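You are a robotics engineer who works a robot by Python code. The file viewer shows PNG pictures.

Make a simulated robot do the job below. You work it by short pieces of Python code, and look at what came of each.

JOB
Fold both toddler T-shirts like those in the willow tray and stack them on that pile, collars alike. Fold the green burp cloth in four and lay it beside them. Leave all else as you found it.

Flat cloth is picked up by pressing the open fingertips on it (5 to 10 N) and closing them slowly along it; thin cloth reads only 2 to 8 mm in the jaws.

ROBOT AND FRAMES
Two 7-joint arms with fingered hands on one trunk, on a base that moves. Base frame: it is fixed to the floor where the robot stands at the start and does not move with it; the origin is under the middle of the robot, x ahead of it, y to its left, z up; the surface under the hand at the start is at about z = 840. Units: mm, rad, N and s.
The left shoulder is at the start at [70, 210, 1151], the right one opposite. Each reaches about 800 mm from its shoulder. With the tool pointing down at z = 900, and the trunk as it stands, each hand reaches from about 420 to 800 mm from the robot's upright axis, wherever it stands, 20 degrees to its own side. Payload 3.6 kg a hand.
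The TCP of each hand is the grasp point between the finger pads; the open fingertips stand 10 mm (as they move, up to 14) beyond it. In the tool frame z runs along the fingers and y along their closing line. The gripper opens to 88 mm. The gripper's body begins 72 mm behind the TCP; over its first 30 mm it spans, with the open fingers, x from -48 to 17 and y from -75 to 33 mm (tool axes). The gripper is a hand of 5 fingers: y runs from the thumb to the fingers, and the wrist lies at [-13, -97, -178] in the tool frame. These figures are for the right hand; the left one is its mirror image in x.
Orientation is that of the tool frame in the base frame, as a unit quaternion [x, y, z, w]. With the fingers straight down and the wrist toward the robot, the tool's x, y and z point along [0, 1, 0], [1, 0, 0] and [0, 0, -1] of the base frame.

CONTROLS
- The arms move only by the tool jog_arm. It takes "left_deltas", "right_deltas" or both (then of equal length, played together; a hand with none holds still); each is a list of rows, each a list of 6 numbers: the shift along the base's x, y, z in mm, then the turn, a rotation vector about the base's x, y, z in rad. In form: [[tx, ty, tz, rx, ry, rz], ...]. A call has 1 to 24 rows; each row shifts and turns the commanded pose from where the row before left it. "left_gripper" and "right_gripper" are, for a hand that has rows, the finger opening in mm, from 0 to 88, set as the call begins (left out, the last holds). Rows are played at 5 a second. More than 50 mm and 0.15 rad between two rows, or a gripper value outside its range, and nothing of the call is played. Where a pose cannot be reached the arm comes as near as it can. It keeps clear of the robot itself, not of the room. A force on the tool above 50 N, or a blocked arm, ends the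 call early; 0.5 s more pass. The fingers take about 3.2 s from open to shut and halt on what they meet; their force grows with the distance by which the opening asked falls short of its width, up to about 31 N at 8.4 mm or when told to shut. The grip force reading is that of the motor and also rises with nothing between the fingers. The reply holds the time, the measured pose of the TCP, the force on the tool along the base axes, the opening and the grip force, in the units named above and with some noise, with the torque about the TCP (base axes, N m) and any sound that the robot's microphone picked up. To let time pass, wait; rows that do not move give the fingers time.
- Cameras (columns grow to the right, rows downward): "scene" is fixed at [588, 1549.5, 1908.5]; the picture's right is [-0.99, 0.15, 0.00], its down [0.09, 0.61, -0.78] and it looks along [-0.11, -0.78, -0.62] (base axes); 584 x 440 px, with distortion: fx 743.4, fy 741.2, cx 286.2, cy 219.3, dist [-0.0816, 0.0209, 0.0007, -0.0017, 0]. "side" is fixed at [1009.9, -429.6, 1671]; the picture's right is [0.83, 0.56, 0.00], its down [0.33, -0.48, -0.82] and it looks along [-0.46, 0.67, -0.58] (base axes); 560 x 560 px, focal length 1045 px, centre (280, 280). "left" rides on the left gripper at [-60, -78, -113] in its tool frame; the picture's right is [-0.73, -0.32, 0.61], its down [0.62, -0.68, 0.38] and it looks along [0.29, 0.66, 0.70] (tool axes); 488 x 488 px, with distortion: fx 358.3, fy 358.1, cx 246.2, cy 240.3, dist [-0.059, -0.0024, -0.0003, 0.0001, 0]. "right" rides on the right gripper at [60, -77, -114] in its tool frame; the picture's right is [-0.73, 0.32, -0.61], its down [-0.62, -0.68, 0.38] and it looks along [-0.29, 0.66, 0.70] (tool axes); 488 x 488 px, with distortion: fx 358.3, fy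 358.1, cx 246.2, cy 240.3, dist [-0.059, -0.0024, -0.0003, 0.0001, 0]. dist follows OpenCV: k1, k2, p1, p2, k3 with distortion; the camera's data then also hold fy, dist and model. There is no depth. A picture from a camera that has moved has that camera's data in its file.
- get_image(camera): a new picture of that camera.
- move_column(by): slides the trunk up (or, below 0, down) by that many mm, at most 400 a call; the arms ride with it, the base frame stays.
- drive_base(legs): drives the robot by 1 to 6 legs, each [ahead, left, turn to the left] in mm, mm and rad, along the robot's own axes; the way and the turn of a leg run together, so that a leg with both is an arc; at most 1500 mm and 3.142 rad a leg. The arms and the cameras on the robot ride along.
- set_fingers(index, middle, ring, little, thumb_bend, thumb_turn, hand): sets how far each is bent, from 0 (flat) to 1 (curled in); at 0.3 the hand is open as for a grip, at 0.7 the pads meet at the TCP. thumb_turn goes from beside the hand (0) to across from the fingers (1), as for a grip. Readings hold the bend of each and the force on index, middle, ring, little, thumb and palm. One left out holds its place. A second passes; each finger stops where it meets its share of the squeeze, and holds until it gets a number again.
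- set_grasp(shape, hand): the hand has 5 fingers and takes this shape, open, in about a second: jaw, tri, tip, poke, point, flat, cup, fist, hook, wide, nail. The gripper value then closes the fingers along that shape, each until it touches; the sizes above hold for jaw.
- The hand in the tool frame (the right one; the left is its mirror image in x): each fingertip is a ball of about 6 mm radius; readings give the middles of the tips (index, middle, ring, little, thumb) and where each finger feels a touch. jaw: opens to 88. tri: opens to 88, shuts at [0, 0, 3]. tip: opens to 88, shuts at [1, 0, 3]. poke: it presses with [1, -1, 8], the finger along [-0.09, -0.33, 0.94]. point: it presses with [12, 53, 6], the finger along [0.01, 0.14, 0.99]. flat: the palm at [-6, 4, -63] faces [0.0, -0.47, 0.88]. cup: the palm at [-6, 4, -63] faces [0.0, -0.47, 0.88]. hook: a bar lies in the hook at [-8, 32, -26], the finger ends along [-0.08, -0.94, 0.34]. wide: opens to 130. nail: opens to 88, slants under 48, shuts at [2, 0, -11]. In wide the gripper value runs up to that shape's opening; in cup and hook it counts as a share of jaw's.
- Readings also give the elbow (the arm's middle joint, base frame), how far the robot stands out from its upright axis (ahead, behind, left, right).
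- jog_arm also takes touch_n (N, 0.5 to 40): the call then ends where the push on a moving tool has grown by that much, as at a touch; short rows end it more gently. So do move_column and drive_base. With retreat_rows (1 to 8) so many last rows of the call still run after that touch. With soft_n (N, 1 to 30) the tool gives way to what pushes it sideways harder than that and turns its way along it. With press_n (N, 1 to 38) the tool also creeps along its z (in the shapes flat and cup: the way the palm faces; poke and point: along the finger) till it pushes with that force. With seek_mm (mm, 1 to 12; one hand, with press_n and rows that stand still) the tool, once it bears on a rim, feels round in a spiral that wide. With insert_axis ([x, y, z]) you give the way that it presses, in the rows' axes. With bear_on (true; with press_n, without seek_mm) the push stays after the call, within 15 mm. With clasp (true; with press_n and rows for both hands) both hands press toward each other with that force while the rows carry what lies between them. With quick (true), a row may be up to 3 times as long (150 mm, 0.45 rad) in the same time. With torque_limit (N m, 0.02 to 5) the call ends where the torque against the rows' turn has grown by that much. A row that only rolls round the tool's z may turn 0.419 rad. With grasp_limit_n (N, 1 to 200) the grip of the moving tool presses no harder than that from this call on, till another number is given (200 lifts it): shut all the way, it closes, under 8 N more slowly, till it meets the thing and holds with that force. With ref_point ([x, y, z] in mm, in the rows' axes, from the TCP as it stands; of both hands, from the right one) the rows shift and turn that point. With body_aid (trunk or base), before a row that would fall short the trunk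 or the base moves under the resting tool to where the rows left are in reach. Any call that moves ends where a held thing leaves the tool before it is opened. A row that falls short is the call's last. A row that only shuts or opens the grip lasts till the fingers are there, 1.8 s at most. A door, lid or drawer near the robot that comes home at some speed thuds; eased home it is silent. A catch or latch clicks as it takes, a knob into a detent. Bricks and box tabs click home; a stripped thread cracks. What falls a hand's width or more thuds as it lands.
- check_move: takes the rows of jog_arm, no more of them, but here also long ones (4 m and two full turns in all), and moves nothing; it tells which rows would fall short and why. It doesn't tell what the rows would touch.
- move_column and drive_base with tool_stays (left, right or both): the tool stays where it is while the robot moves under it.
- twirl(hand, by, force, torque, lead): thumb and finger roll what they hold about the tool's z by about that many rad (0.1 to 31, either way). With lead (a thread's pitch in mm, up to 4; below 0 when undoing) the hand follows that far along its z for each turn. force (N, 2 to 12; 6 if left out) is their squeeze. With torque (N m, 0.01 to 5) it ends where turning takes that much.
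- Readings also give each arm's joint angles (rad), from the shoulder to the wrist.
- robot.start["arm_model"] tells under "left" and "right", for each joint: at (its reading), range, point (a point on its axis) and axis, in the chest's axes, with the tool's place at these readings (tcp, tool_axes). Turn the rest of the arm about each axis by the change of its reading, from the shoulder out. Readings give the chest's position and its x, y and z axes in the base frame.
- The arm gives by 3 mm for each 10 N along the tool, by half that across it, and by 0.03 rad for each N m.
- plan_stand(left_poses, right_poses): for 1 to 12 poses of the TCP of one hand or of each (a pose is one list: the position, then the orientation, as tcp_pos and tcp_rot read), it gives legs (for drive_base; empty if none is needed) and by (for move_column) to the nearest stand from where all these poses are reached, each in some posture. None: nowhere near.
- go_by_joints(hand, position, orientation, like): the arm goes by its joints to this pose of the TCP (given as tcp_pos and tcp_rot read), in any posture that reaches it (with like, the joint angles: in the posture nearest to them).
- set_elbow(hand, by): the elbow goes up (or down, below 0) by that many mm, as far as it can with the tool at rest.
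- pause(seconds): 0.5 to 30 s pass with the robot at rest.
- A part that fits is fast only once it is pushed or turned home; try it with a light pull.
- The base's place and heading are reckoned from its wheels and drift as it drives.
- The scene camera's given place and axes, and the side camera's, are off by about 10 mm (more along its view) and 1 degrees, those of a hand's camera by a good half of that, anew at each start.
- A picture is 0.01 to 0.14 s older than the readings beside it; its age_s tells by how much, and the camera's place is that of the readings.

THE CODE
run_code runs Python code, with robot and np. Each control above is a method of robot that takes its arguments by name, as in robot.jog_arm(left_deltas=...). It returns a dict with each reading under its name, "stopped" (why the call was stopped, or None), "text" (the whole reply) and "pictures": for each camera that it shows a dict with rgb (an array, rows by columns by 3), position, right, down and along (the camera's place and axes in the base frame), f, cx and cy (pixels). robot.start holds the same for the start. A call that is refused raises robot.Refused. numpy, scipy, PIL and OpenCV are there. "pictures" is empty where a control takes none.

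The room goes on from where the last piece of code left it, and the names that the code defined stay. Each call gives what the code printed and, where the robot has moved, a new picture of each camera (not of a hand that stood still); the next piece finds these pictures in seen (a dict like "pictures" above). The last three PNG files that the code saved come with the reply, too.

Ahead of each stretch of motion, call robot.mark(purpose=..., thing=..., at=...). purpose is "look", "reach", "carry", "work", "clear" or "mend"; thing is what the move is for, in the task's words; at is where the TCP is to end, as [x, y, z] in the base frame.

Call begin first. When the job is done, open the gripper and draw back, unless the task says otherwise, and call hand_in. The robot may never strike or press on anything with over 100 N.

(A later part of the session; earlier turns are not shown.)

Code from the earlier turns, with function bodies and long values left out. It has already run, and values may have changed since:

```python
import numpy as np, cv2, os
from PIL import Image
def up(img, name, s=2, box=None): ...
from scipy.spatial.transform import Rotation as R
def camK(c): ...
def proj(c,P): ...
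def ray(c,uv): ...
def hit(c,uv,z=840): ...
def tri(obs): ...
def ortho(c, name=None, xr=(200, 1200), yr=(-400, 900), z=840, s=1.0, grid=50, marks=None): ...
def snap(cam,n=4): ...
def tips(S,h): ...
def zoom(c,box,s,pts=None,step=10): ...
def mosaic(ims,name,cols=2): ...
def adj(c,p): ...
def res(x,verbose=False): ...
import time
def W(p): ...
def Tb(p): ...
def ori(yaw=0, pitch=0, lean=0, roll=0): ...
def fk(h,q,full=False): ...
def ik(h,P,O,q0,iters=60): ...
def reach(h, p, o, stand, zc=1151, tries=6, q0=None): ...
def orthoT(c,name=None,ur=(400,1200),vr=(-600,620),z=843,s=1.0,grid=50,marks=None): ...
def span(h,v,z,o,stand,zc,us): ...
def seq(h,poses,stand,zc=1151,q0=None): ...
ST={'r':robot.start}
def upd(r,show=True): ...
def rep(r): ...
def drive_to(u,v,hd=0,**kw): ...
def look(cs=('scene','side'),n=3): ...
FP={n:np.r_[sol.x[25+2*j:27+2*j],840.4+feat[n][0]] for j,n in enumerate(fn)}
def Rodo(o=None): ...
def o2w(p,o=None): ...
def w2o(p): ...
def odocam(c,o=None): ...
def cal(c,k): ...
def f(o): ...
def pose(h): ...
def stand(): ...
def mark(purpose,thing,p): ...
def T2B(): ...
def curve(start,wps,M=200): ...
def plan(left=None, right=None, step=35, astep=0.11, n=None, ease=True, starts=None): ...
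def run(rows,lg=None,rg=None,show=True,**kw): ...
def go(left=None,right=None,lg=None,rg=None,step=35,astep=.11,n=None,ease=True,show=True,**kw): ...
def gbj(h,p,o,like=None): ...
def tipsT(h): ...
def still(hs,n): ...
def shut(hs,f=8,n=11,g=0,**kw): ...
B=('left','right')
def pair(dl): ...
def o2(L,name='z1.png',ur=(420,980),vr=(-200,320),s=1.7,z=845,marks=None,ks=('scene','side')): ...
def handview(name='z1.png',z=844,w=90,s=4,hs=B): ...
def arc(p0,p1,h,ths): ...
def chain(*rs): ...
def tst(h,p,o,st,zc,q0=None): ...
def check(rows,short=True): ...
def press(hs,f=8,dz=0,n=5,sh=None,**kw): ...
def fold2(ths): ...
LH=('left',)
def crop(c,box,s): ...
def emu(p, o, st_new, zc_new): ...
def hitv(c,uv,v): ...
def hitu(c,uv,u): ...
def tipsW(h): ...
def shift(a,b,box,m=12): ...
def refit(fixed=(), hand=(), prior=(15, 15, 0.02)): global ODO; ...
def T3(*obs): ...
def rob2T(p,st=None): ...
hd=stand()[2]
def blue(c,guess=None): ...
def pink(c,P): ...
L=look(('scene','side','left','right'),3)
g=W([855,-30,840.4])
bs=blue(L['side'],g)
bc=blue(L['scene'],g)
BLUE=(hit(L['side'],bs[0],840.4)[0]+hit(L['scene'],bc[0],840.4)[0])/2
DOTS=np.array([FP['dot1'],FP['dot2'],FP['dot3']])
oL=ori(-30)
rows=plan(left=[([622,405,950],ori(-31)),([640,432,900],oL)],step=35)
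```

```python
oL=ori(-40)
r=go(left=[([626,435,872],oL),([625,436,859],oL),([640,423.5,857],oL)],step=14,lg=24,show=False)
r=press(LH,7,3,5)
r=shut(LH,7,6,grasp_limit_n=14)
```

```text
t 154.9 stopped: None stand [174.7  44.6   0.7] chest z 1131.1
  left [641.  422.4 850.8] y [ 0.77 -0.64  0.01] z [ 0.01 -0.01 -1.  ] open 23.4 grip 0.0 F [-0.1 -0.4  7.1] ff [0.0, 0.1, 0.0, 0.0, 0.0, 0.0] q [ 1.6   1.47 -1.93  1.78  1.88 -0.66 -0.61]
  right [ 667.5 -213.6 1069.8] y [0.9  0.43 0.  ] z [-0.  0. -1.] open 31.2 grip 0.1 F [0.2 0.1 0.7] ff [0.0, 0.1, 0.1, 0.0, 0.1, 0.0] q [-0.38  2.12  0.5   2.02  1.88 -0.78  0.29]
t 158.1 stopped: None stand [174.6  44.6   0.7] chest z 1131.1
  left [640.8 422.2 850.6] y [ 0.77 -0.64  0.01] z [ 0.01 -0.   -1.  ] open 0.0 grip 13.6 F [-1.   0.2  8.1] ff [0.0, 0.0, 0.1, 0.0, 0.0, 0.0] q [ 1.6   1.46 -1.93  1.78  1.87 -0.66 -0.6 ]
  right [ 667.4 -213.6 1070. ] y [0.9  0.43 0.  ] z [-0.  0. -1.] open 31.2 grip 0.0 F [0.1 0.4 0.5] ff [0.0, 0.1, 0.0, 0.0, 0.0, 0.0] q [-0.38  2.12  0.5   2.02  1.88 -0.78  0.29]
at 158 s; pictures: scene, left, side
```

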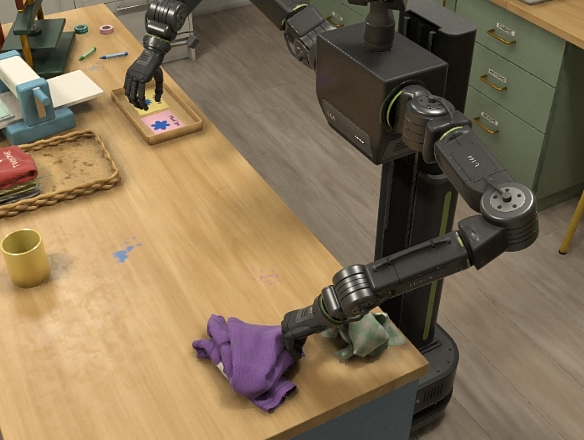

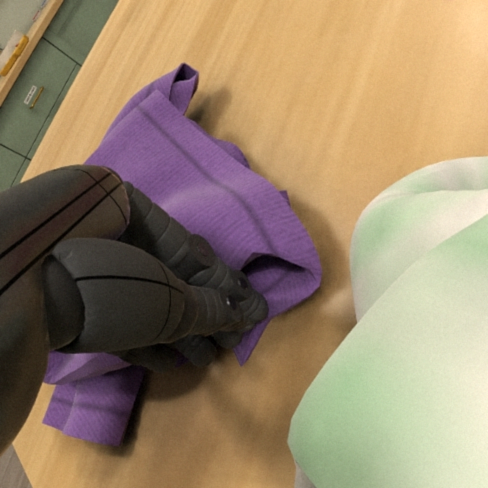

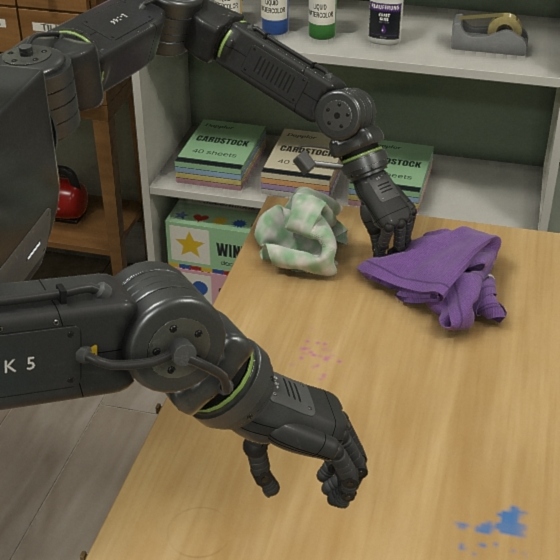

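```python
print(ST['r']['left_fingertips'])
mark('work','purple T-shirt',[680,250,1250])
r=go(left=[([642,420,915],oL)],step=18)
L=look(('left','scene'),3)
mosaic([crop(L['left'],(130,170,400,440),3),crop(L['scene'],(230,270,340,390),7)],'z1.png')
```

```text
[[-5.9, 0.3, 2.4], [9.1, 0.0, 3.3], [23.4, -2.1, -0.9], [35.0, 0.2, -9.8], [0.8, 3.4, 2.2]]
t 159.9 stopped: None stand [174.7  44.6   0.7] chest z 1131.1
  left [641.9 421.3 911.8] y [ 0.77 -0.64 -0.  ] z [-0. -0. -1.] open 0.0 grip 3.2 F [-0.6 -0.3  0.1] ff [0.0, 0.0, 0.1, 0.1, 0.0, 0.0] q [ 1.69  1.5  -1.82  1.83  1.84 -0.86 -0.5 ]
  right [ 668.  -212.9 1069.8] y [ 0.9   0.43 -0.  ] z [-0.  0. -1.] open 31.2 grip 0.1 F [0.4 1.  0.6] ff [0.0, 0.0, 0.1, 0.1, 0.0, 0.1] q [-0.38  2.12  0.5   2.02  1.88 -0.78  0.29]
at 161 s; pictures: scene, left, side, z1.png
```

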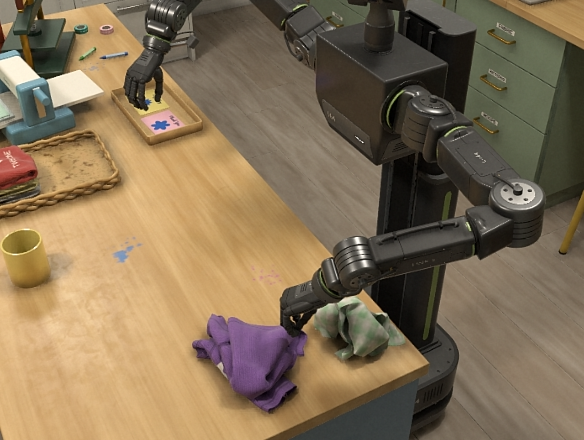

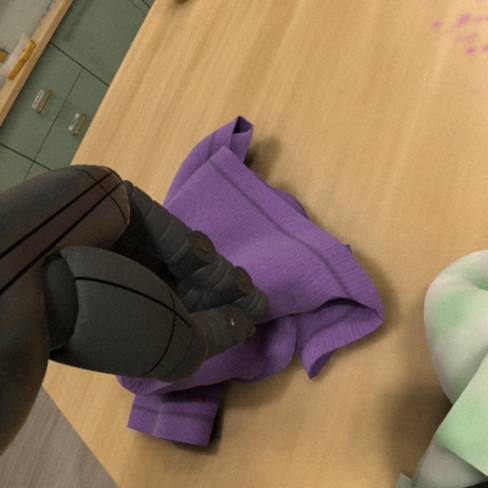

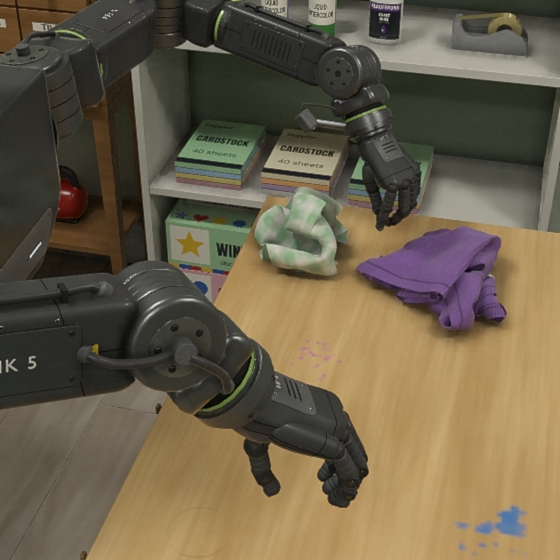

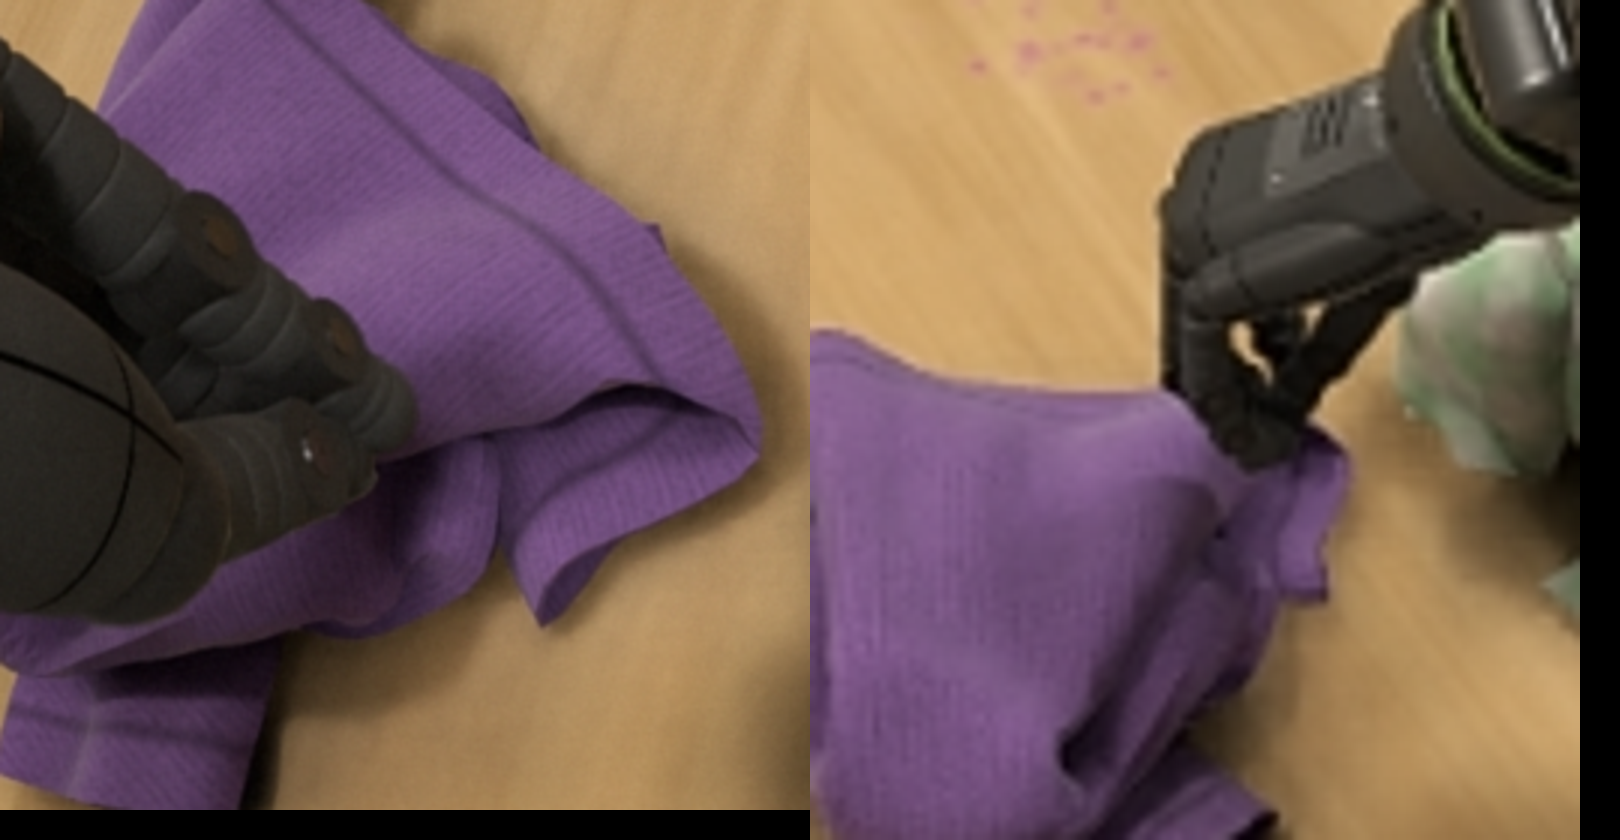

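```python
print(ST['r']['left_fingertips'])
orthoT(L['left'],'z1.png',(570,730),(350,510),846,5,10)
print(T3((L['left'],(310.5,378)),(L['scene'],(304,356))), T3((L['left'],(383,322)),(L['scene'],(306,336))))
Image.fromarray(zoom(L['scene'],(270,315,320,375),14)).save('z2.png')
```

```text
[[-6.3, 2.2, 3.0], [9.7, 0.2, 3.1], [22.4, 2.3, 0.9], [34.8, 3.7, -9.5], [2.0, 0.1, 1.6]]
([642.0, 441.0, 843.0], [0.2, 0.2]) ([614.0, 402.0, 844.0], [1.2, 1.2])
at 161 s; pictures: z1.png, z2.png
```

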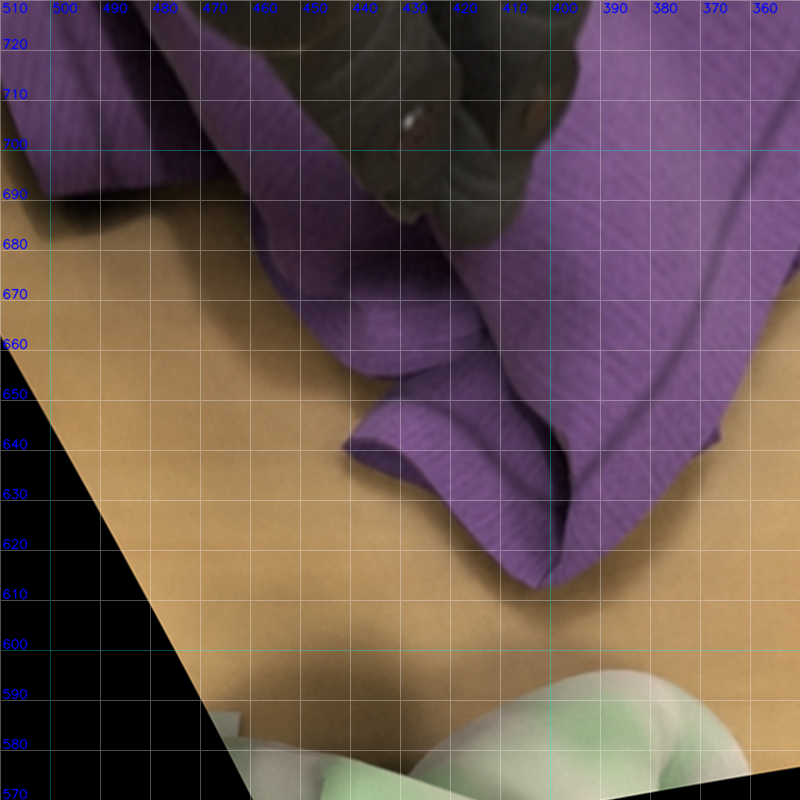

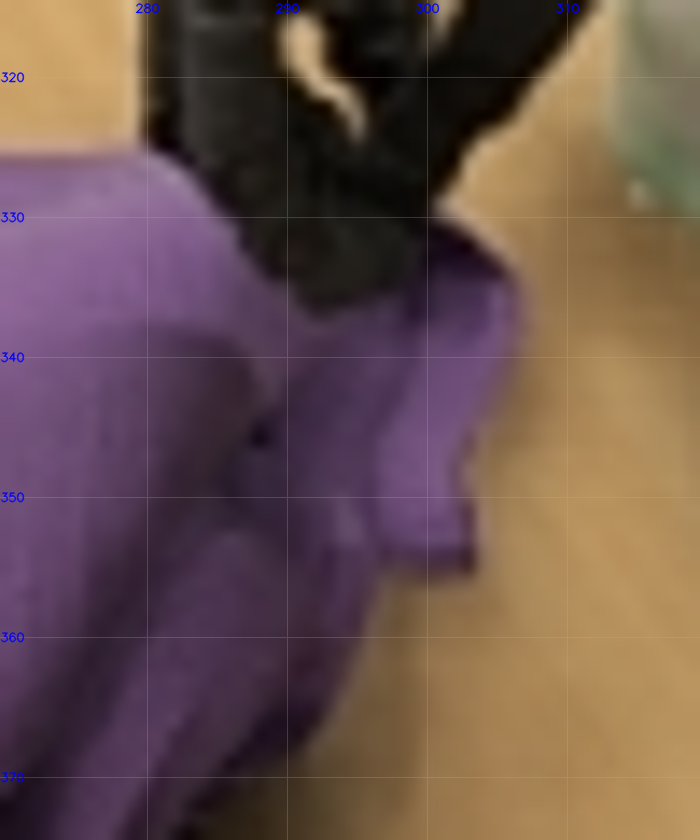

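```python
mark('mend','purple T-shirt',[649,414,851])
oL=ori(-36); yv=np.array([.81,-.585]); E=np.array([631.,426.])
def P2(s,z): return np.r_[E+s*yv,z]
r=go(left=[(P2(-12,885),oL),(P2(-12,860),oL),(P2(21,858),oL)],step=12,lg=30,show=False)
r=press(LH,8,4,5)
handview(z=846,hs=LH,w=70,s=5)
```

```text
t 164.7 stopped: None stand [174.7  44.6   0.7] chest z 1131.2
  left [648.4 413.2 850.4] y [ 0.81 -0.59  0.01] z [ 0.01 -0.   -1.  ] open 30.8 grip 0.0 F [-0.9  1.8  9.5] ff [0.0, 0.1, 0.1, 0.0, 0.1, 0.1] q [ 1.54  1.45 -1.87  1.81  1.74 -0.63 -0.42]
  right [ 667.3 -213.6 1069.8] y [0.9  0.43 0.  ] z [-0.  0. -1.] open 31.2 grip 0.1 F [0.6 1.  0.5] ff [0.0, 0.0, 0.0, 0.1, 0.1, 0.0] q [-0.38  2.12  0.5   2.02  1.88 -0.78  0.29]
at 165 s; pictures: scene, left, side, z1.png
```

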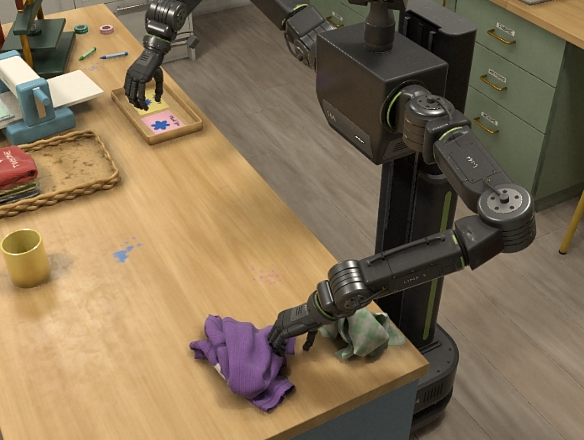

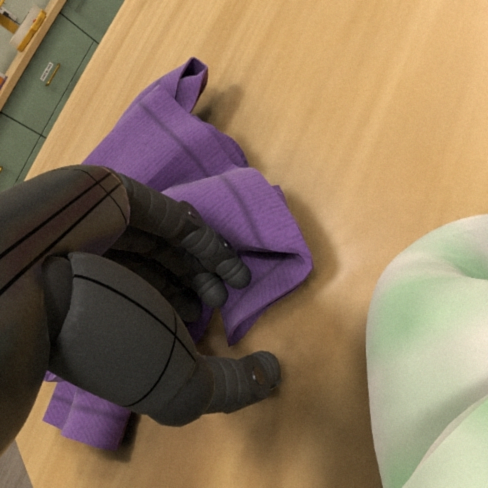

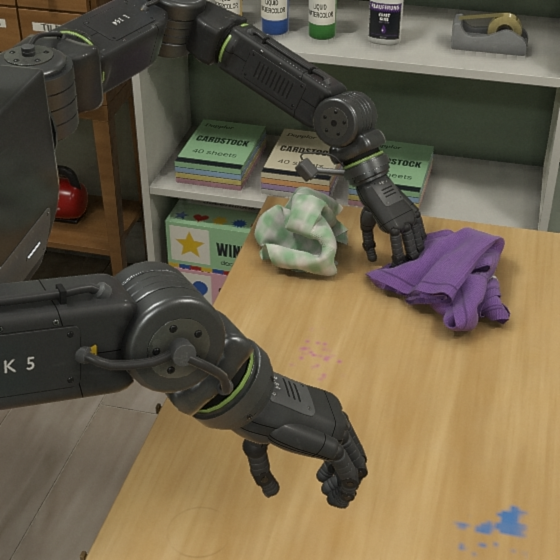

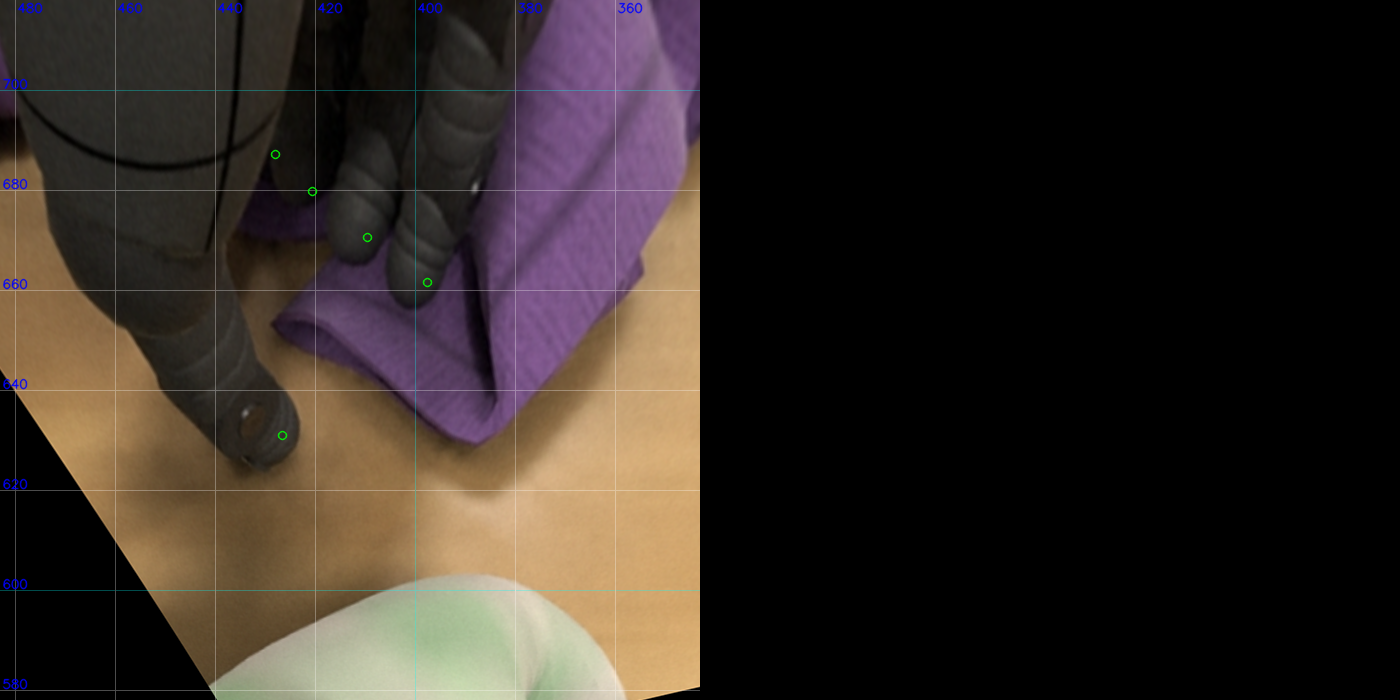

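```python
r=shut(LH,7,7,grasp_limit_n=200); print(ST['r']['left_fingertips'])
La=look(('left',),2)
p,_=pose('left')
r=go(left=[(p+[0,0,45],oL)],step=15); print(ST['r']['left_fingertips'])
L=look(('left','scene'),3)
mosaic([crop(La['left'],(130,170,400,440),2.6),crop(L['left'],(130,170,400,440),2.6),crop(L['scene'],(230,270,340,390),5.8)],'z1.png',3)
```

```text
t 168.0 stopped: None stand [174.7  44.6   0.7] chest z 1131.1
  left [648.5 413.2 849.6] y [ 0.81 -0.59  0.  ] z [ 0.01  0.   -1.  ] open 0.0 grip 31.6 F [0.2 0.3 6.4] ff [0.0, 0.0, 0.0, 0.0, 0.0, 0.1] q [ 1.54  1.45 -1.87  1.82  1.74 -0.64 -0.41]
  right [ 667.5 -213.5 1069.9] y [0.9  0.43 0.  ] z [-0.  0. -1.] open 31.2 grip 0.2 F [0.2 0.9 0.8] ff [0.1, 0.2, 0.0, 0.0, 0.1, 0.1] q [-0.38  2.12  0.5   2.02  1.88 -0.78  0.29]
[[-4.2, -5.1, 1.0], [10.3, -1.7, 2.3], [23.0, -2.3, -0.2], [35.7, -0.1, -11.7], [1.3, 5.4, -2.2]]
t 169.9 stopped: None stand [174.7  44.6   0.7] chest z 1131.1
  left [647.3 414.  891.3] y [ 0.81 -0.59 -0.  ] z [ 0.  0. -1.] open 0.0 grip 2.6 F [-0.2  0.3 -0.3] ff [0.0, 0.1, 0.0, 0.0, 0.0, 0.0] q [ 1.6   1.48 -1.79  1.86  1.74 -0.76 -0.38]
  right [ 667.9 -212.9 1070. ] y [ 0.9   0.43 -0.  ] z [-0.  0. -1.] open 31.2 grip 0.0 F [0.3 0.6 0.6] ff [0.0, 0.0, 0.0, 0.0, 0.0, 0.0] q [-0.38  2.12  0.5   2.02  1.88 -0.78  0.29]
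[[-7.2, 0.1, 2.0], [10.5, 1.3, 2.5], [22.4, 2.0, -0.1], [35.9, 4.9, -11.5], [0.8, 5.2, -0.7]]
at 171 s; pictures: scene, left, side
```

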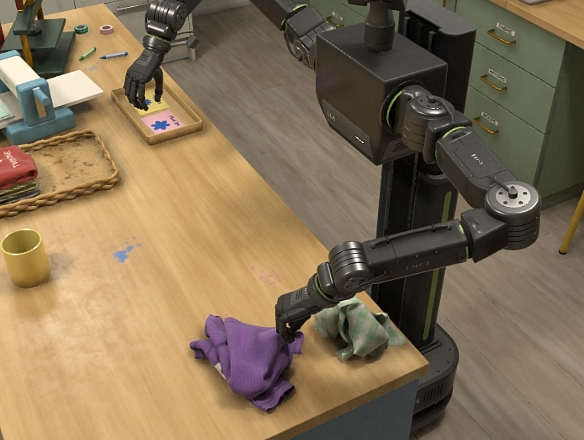

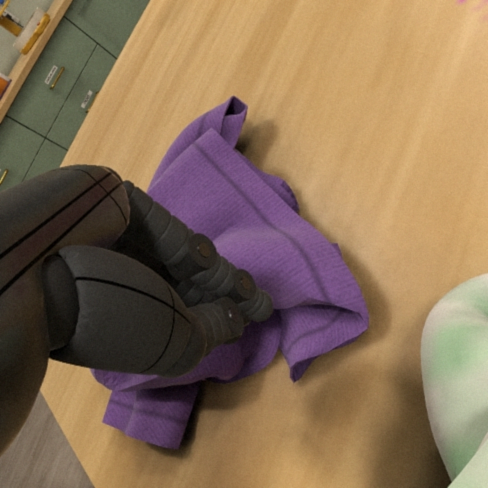

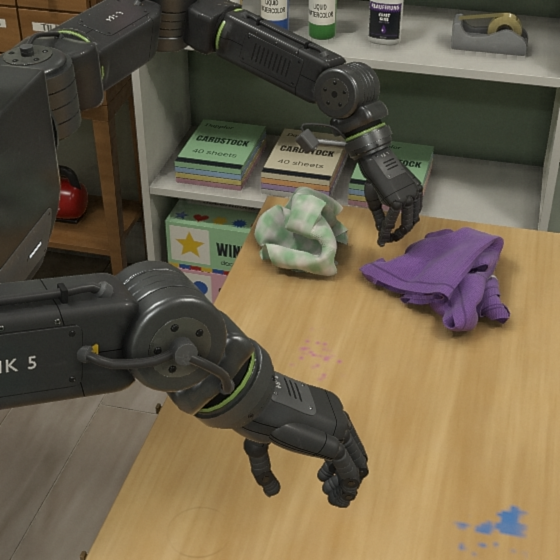

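View /workdir/runs/start0/z1.png

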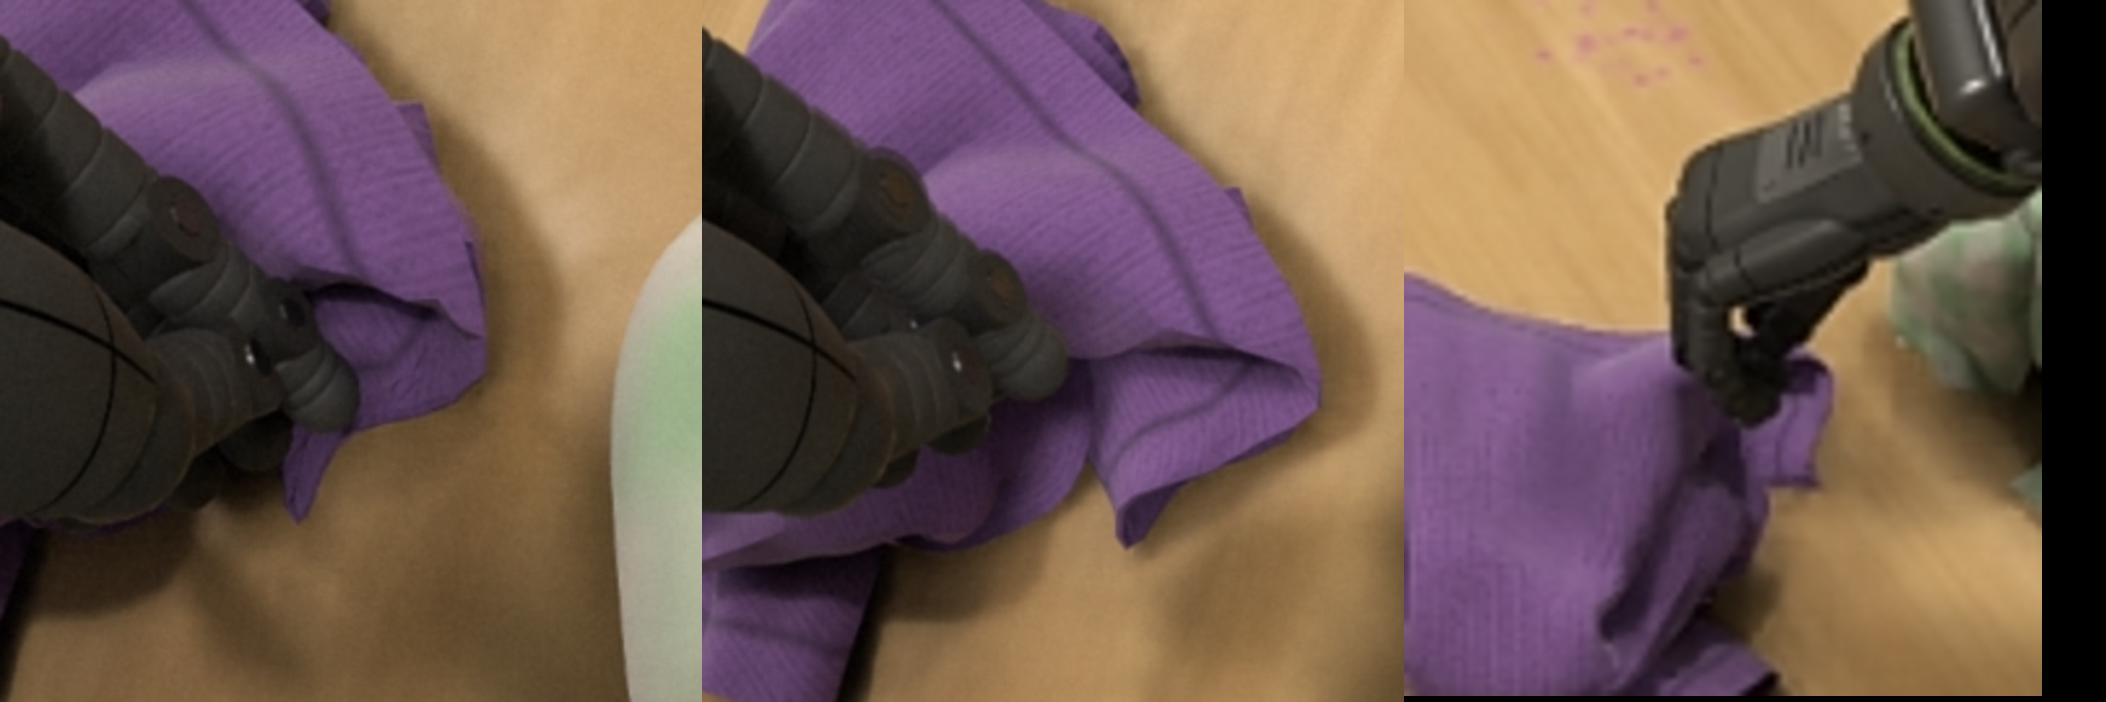

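```python
orthoT(L['left'],'z2.png',(580,740),(340,500),846,5,10)
print(T3((L['left'],(294,381)),(L['scene'],(301,354))))
Image.fromarray(zoom(L['scene'],(270,315,320,375),14)).save('z3.png')
```

```text
([644.0, 435.0, 843.0], [1.2, 1.2])
at 171 s; pictures: z2.png, z3.png
```

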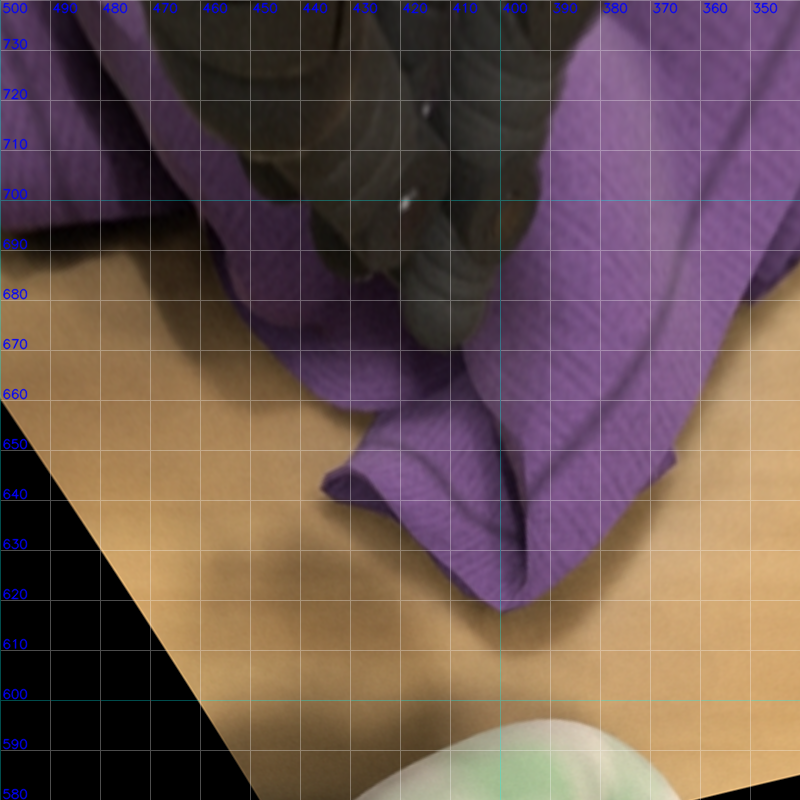

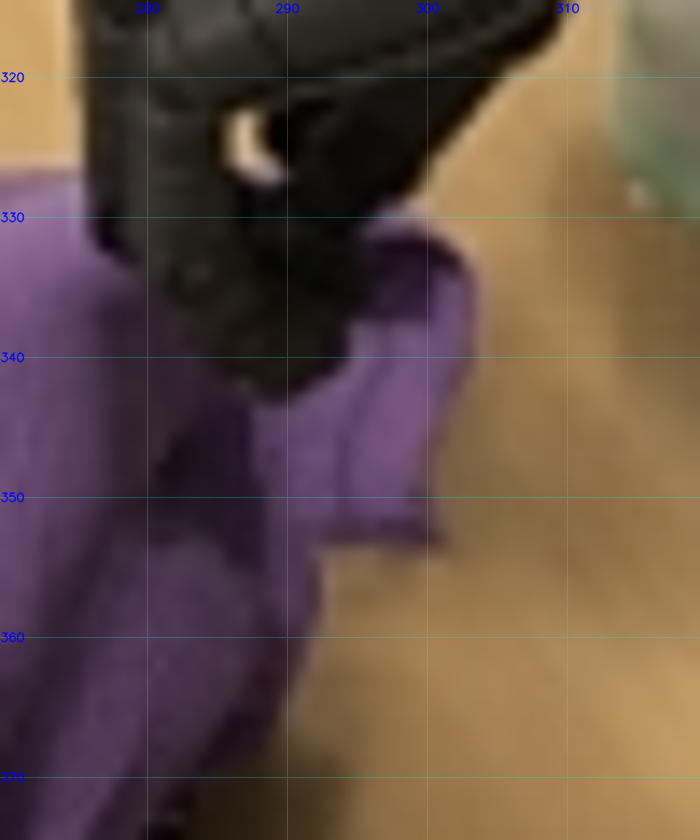

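```python
mark('mend','purple T-shirt',[642,421,851])
oL=ori(70)
rows=plan(left=[([640,419,915],ori(20)),([641,420,895],ori(62)),([642,420.5,868],oL)],astep=.13)
if check(rows):
    r=run(rows,lg=34); handview('z2.png',z=846,hs=LH,w=70,s=5)
```

```text
rows 17 every row is in reach
t 175.5 stopped: None stand [174.7  44.6   0.7] chest z 1131.5
  left [642.5 421.2 868.8] y [ 0.34  0.94 -0.01] z [ 0.   -0.01 -1.  ] open 32.8 grip 0.1 F [-0.4 -0.7  0.5] ff [0.1, 0.0, 0.1, 0.0, 0.0, 0.1] q [ 2.06  1.03 -2.47  2.01  1.04 -1.41  2.27]
  right [ 667.8 -213.3 1069.8] y [0.9  0.43 0.  ] z [-0.  0. -1.] open 31.2 grip 0.0 F [0.3 0.6 0.8] ff [0.1, 0.0, 0.0, 0.0, 0.1, 0.0] q [-0.38  2.12  0.5   2.02  1.88 -0.78  0.3 ]
at 175 s; pictures: scene, left, side, z2.png
```

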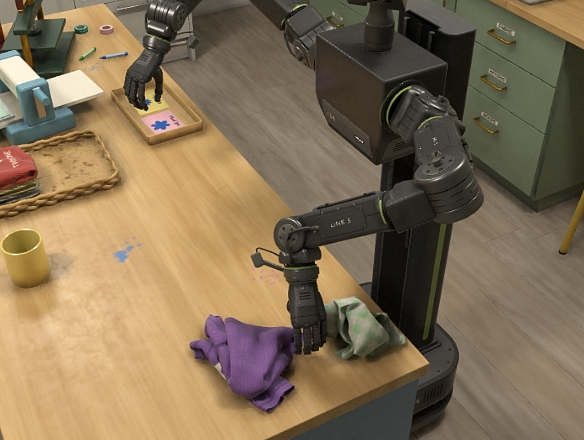

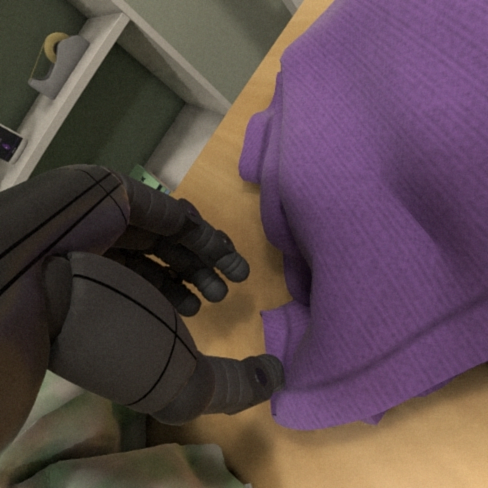

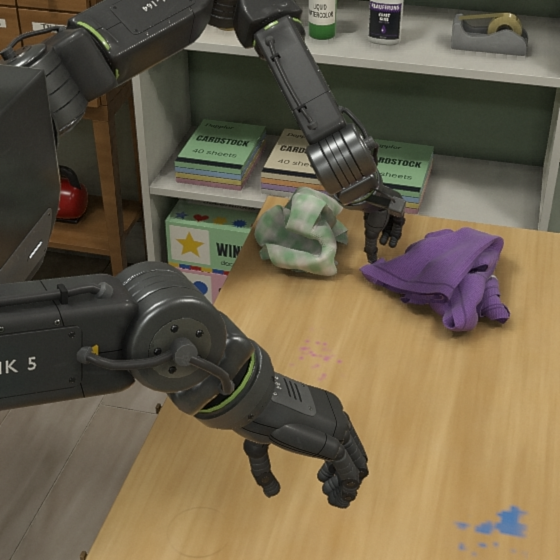

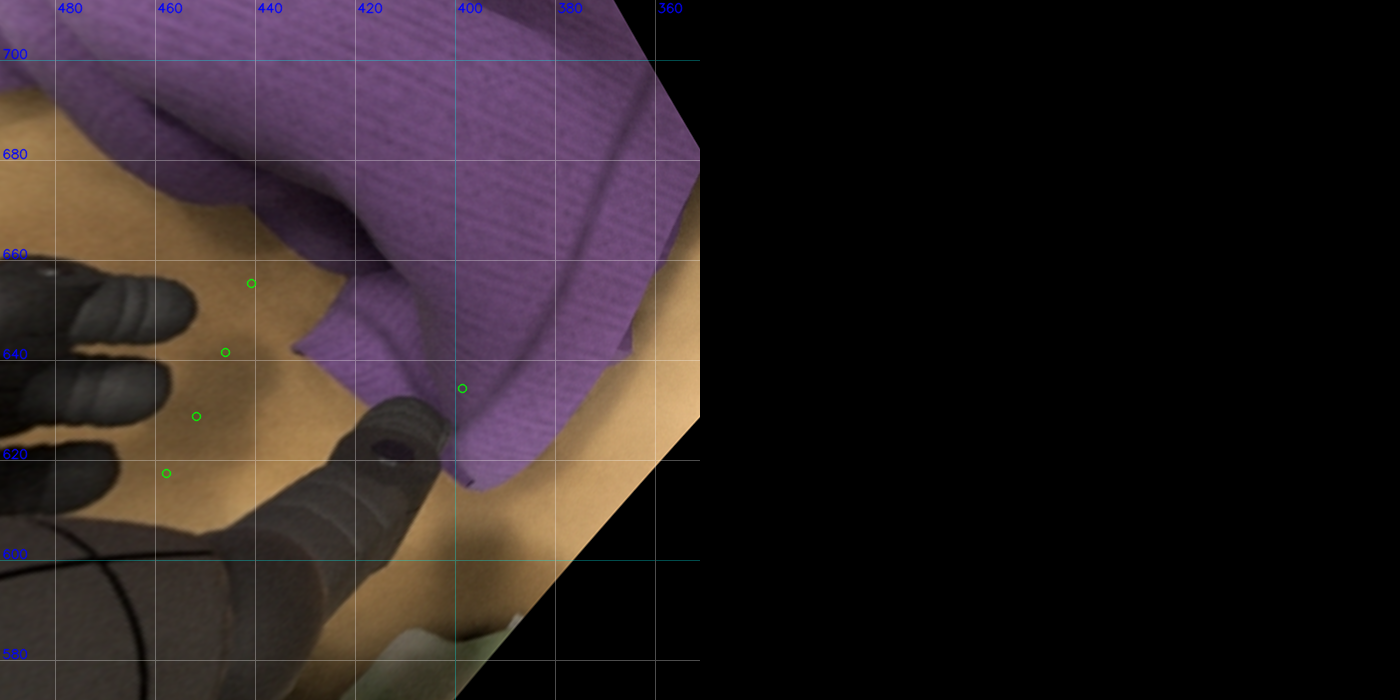

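```python
r=press(LH,8,14,7,sh={'left':(1,0)})
r=shut(LH,8,7); print(ST['r']['left_fingertips'])
p,_=pose('left')
r=go(left=[(p+[0,-3,55],ori(60))],step=15); print(ST['r']['left_fingertips'])
```

```text
t 177.6 stopped: None stand [174.7  44.6   0.7] chest z 1131.5
  left [644.2 420.4 850.6] y [ 0.34  0.94 -0.01] z [ 0.   -0.01 -1.  ] open 33.5 grip 0.0 F [0.6 0.7 8.2] ff [0.1, 0.0, 0.1, 0.0, 0.1, 0.0] q [ 2.    1.01 -2.46  1.98  1.02 -1.38  2.3 ]
  right [ 667.5 -213.9 1069.8] y [0.9  0.43 0.  ] z [-0.  0. -1.] open 31.2 grip 0.0 F [0.5 1.1 0.7] ff [0.1, 0.0, 0.0, 0.1, 0.0, 0.0] q [-0.38  2.12  0.5   2.02  1.88 -0.78  0.3 ]
t 180.9 stopped: None stand [174.7  44.6   0.7] chest z 1131.5
  left [644.1 420.7 850.3] y [ 0.34  0.94 -0.01] z [ 0.01 -0.01 -1.  ] open 0.0 grip 31.8 F [-1.   0.6  8.5] ff [0.1, 0.2, 0.1, 0.1, 0.0, 0.0] q [ 2.    1.01 -2.46  1.98  1.02 -1.38  2.3 ]
  right [ 667.5 -214.  1069.9] y [0.9  0.43 0.  ] z [-0.  0. -1.] open 31.2 grip 0.0 F [0.4 1.  0.8] ff [0.1, 0.1, 0.1, 0.1, 0.0, 0.0] q [-0.38  2.12  0.5   2.02  1.88 -0.78  0.3 ]
[[-4.7, -0.2, 2.9], [9.1, -0.7, 2.9], [22.9, -2.6, -0.3], [35.5, 0.3, -10.3], [-0.2, -11.7, 3.0]]
t 182.7 stopped: None stand [174.7  44.6   0.7] chest z 1131.5
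  left [644.1 418.1 901.9] y [0.5  0.87 0.  ] z [-0.  0. -1.] open 0.0 grip 31.0 F [-0.7 -0.2 -0.1] ff [0.0, 0.0, 0.0, 0.0, 0.1, 0.0] q [ 2.15  1.11 -2.44  2.08  1.01 -1.42  2.07]
  right [ 668.  -213.3 1069.9] y [0.9  0.43 0.  ] z [-0.  0. -1.] open 31.2 grip 0.2 F [0.1 0.3 0.7] ff [0.0, 0.0, 0.0, 0.1, 0.0, 0.1] q [-0.38  2.12  0.5   2.02  1.88 -0.78  0.3 ]
[[-5.8, 0.7, 3.0], [9.1, -0.7, 2.9], [22.9, -2.6, -0.3], [35.5, 0.3, -10.3], [-1.4, -11.6, 2.3]]
at 183 s; pictures: scene, left, side
```

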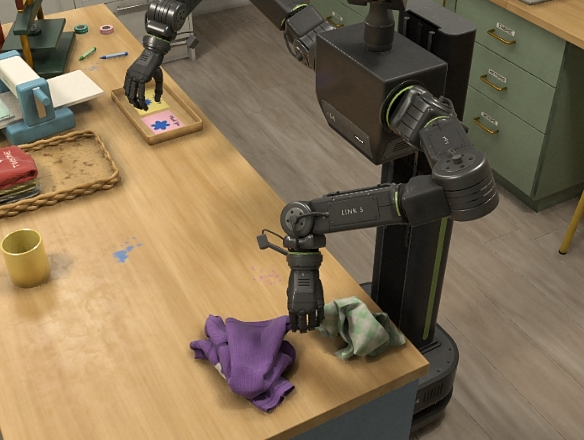

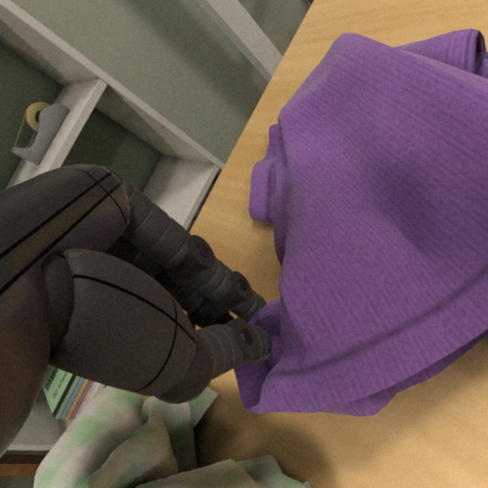

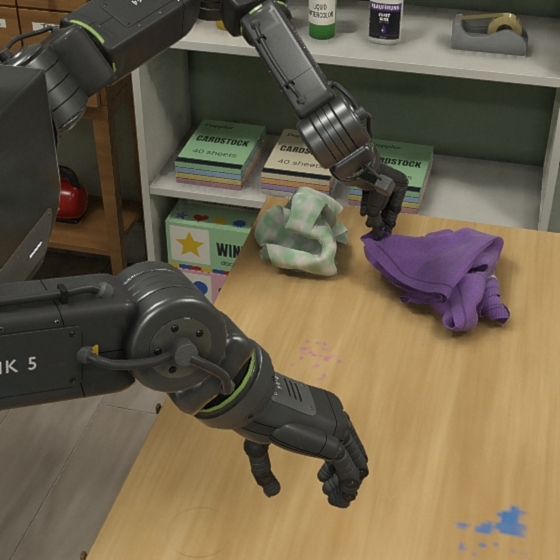

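```python
mark('work','purple T-shirt',[700,200,1340])
rows=plan(left=[([680,405,1020],ori(10,5)),([705,350,1180],ori(-35,22)),([705,200,1335],ori(-65,40))],step=30,astep=.13)
if check(rows):
    r=run(rows); r=upd(robot.pause(seconds=1.0),False)
    L=look(('scene','side','right'),3)
    mosaic([crop(L['scene'],(90,40,330,340),3),crop(L['side'],(250,0,560,420),2.15)],'z1.png')
```

```text
rows 24 every row is in reach
t 188.2 stopped: None stand [174.7  44.6   0.7] chest z 1131.0
  left [ 705.   200.5 1335. ] y [ 0.32 -0.7   0.64] z [ 0.27 -0.58 -0.77] open 0.0 grip 31.6 F [-1.   0.8  0. ] ff [0.0, 0.0, 0.1, 0.0, 0.0, 0.1] q [ 2.13  0.93 -1.47  1.4   2.53 -0.98 -0.58]
  right [ 667.8 -213.3 1069.9] y [0.9  0.43 0.  ] z [-0.  0. -1.] open 31.2 grip 0.0 F [0.8 0.1 0.1] ff [0.0, 0.0, 0.1, 0.0, 0.0, 0.1] q [-0.38  2.12  0.5   2.02  1.88 -0.78  0.3 ]
at 191 s; pictures: scene, left, side, z1.png
```

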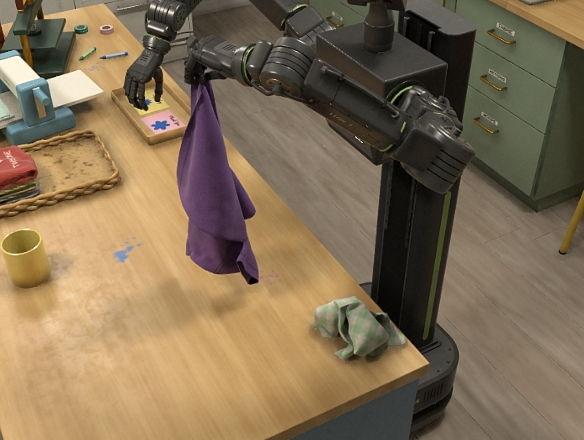

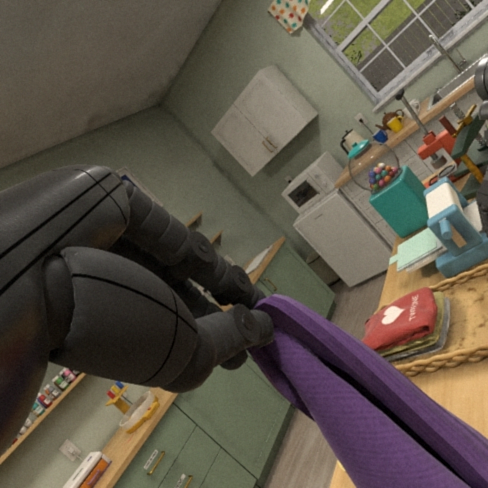

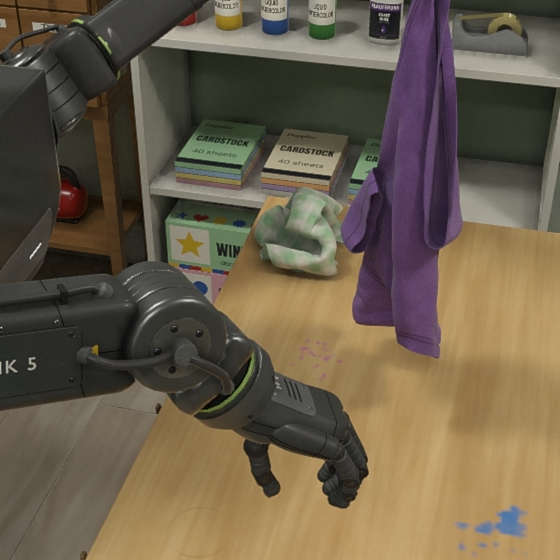

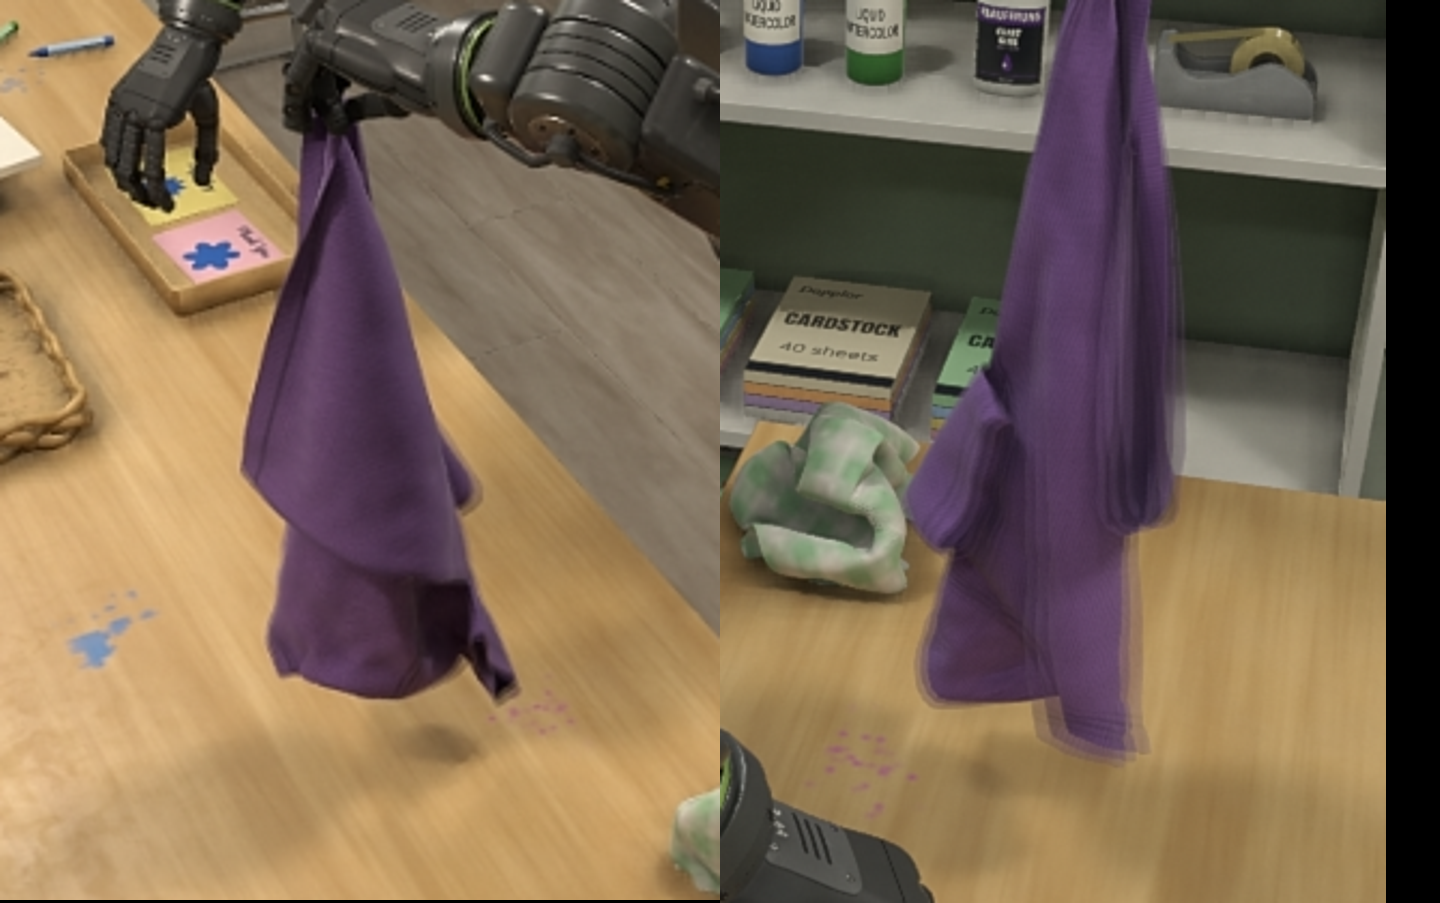

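```python
r=upd(robot.pause(seconds=3.0),False)
L=look(('scene','side'),1); time.sleep(.3); L2=look(('scene','side'),1)
print(shift(L['side']['rgb'],L2['side']['rgb'],(415,200,470,255)))
Image.fromarray(zoom(L['scene'],(160,70,280,300),5)).save('z1.png')
Image.fromarray(zoom(L['side'],(330,0,490,370),3.6,None,20)).save('z2.png')
```

```text
(0.0, 0.0, 0.9995590448379517)
at 195 s; pictures: scene, side, z1.png, z2.png
```

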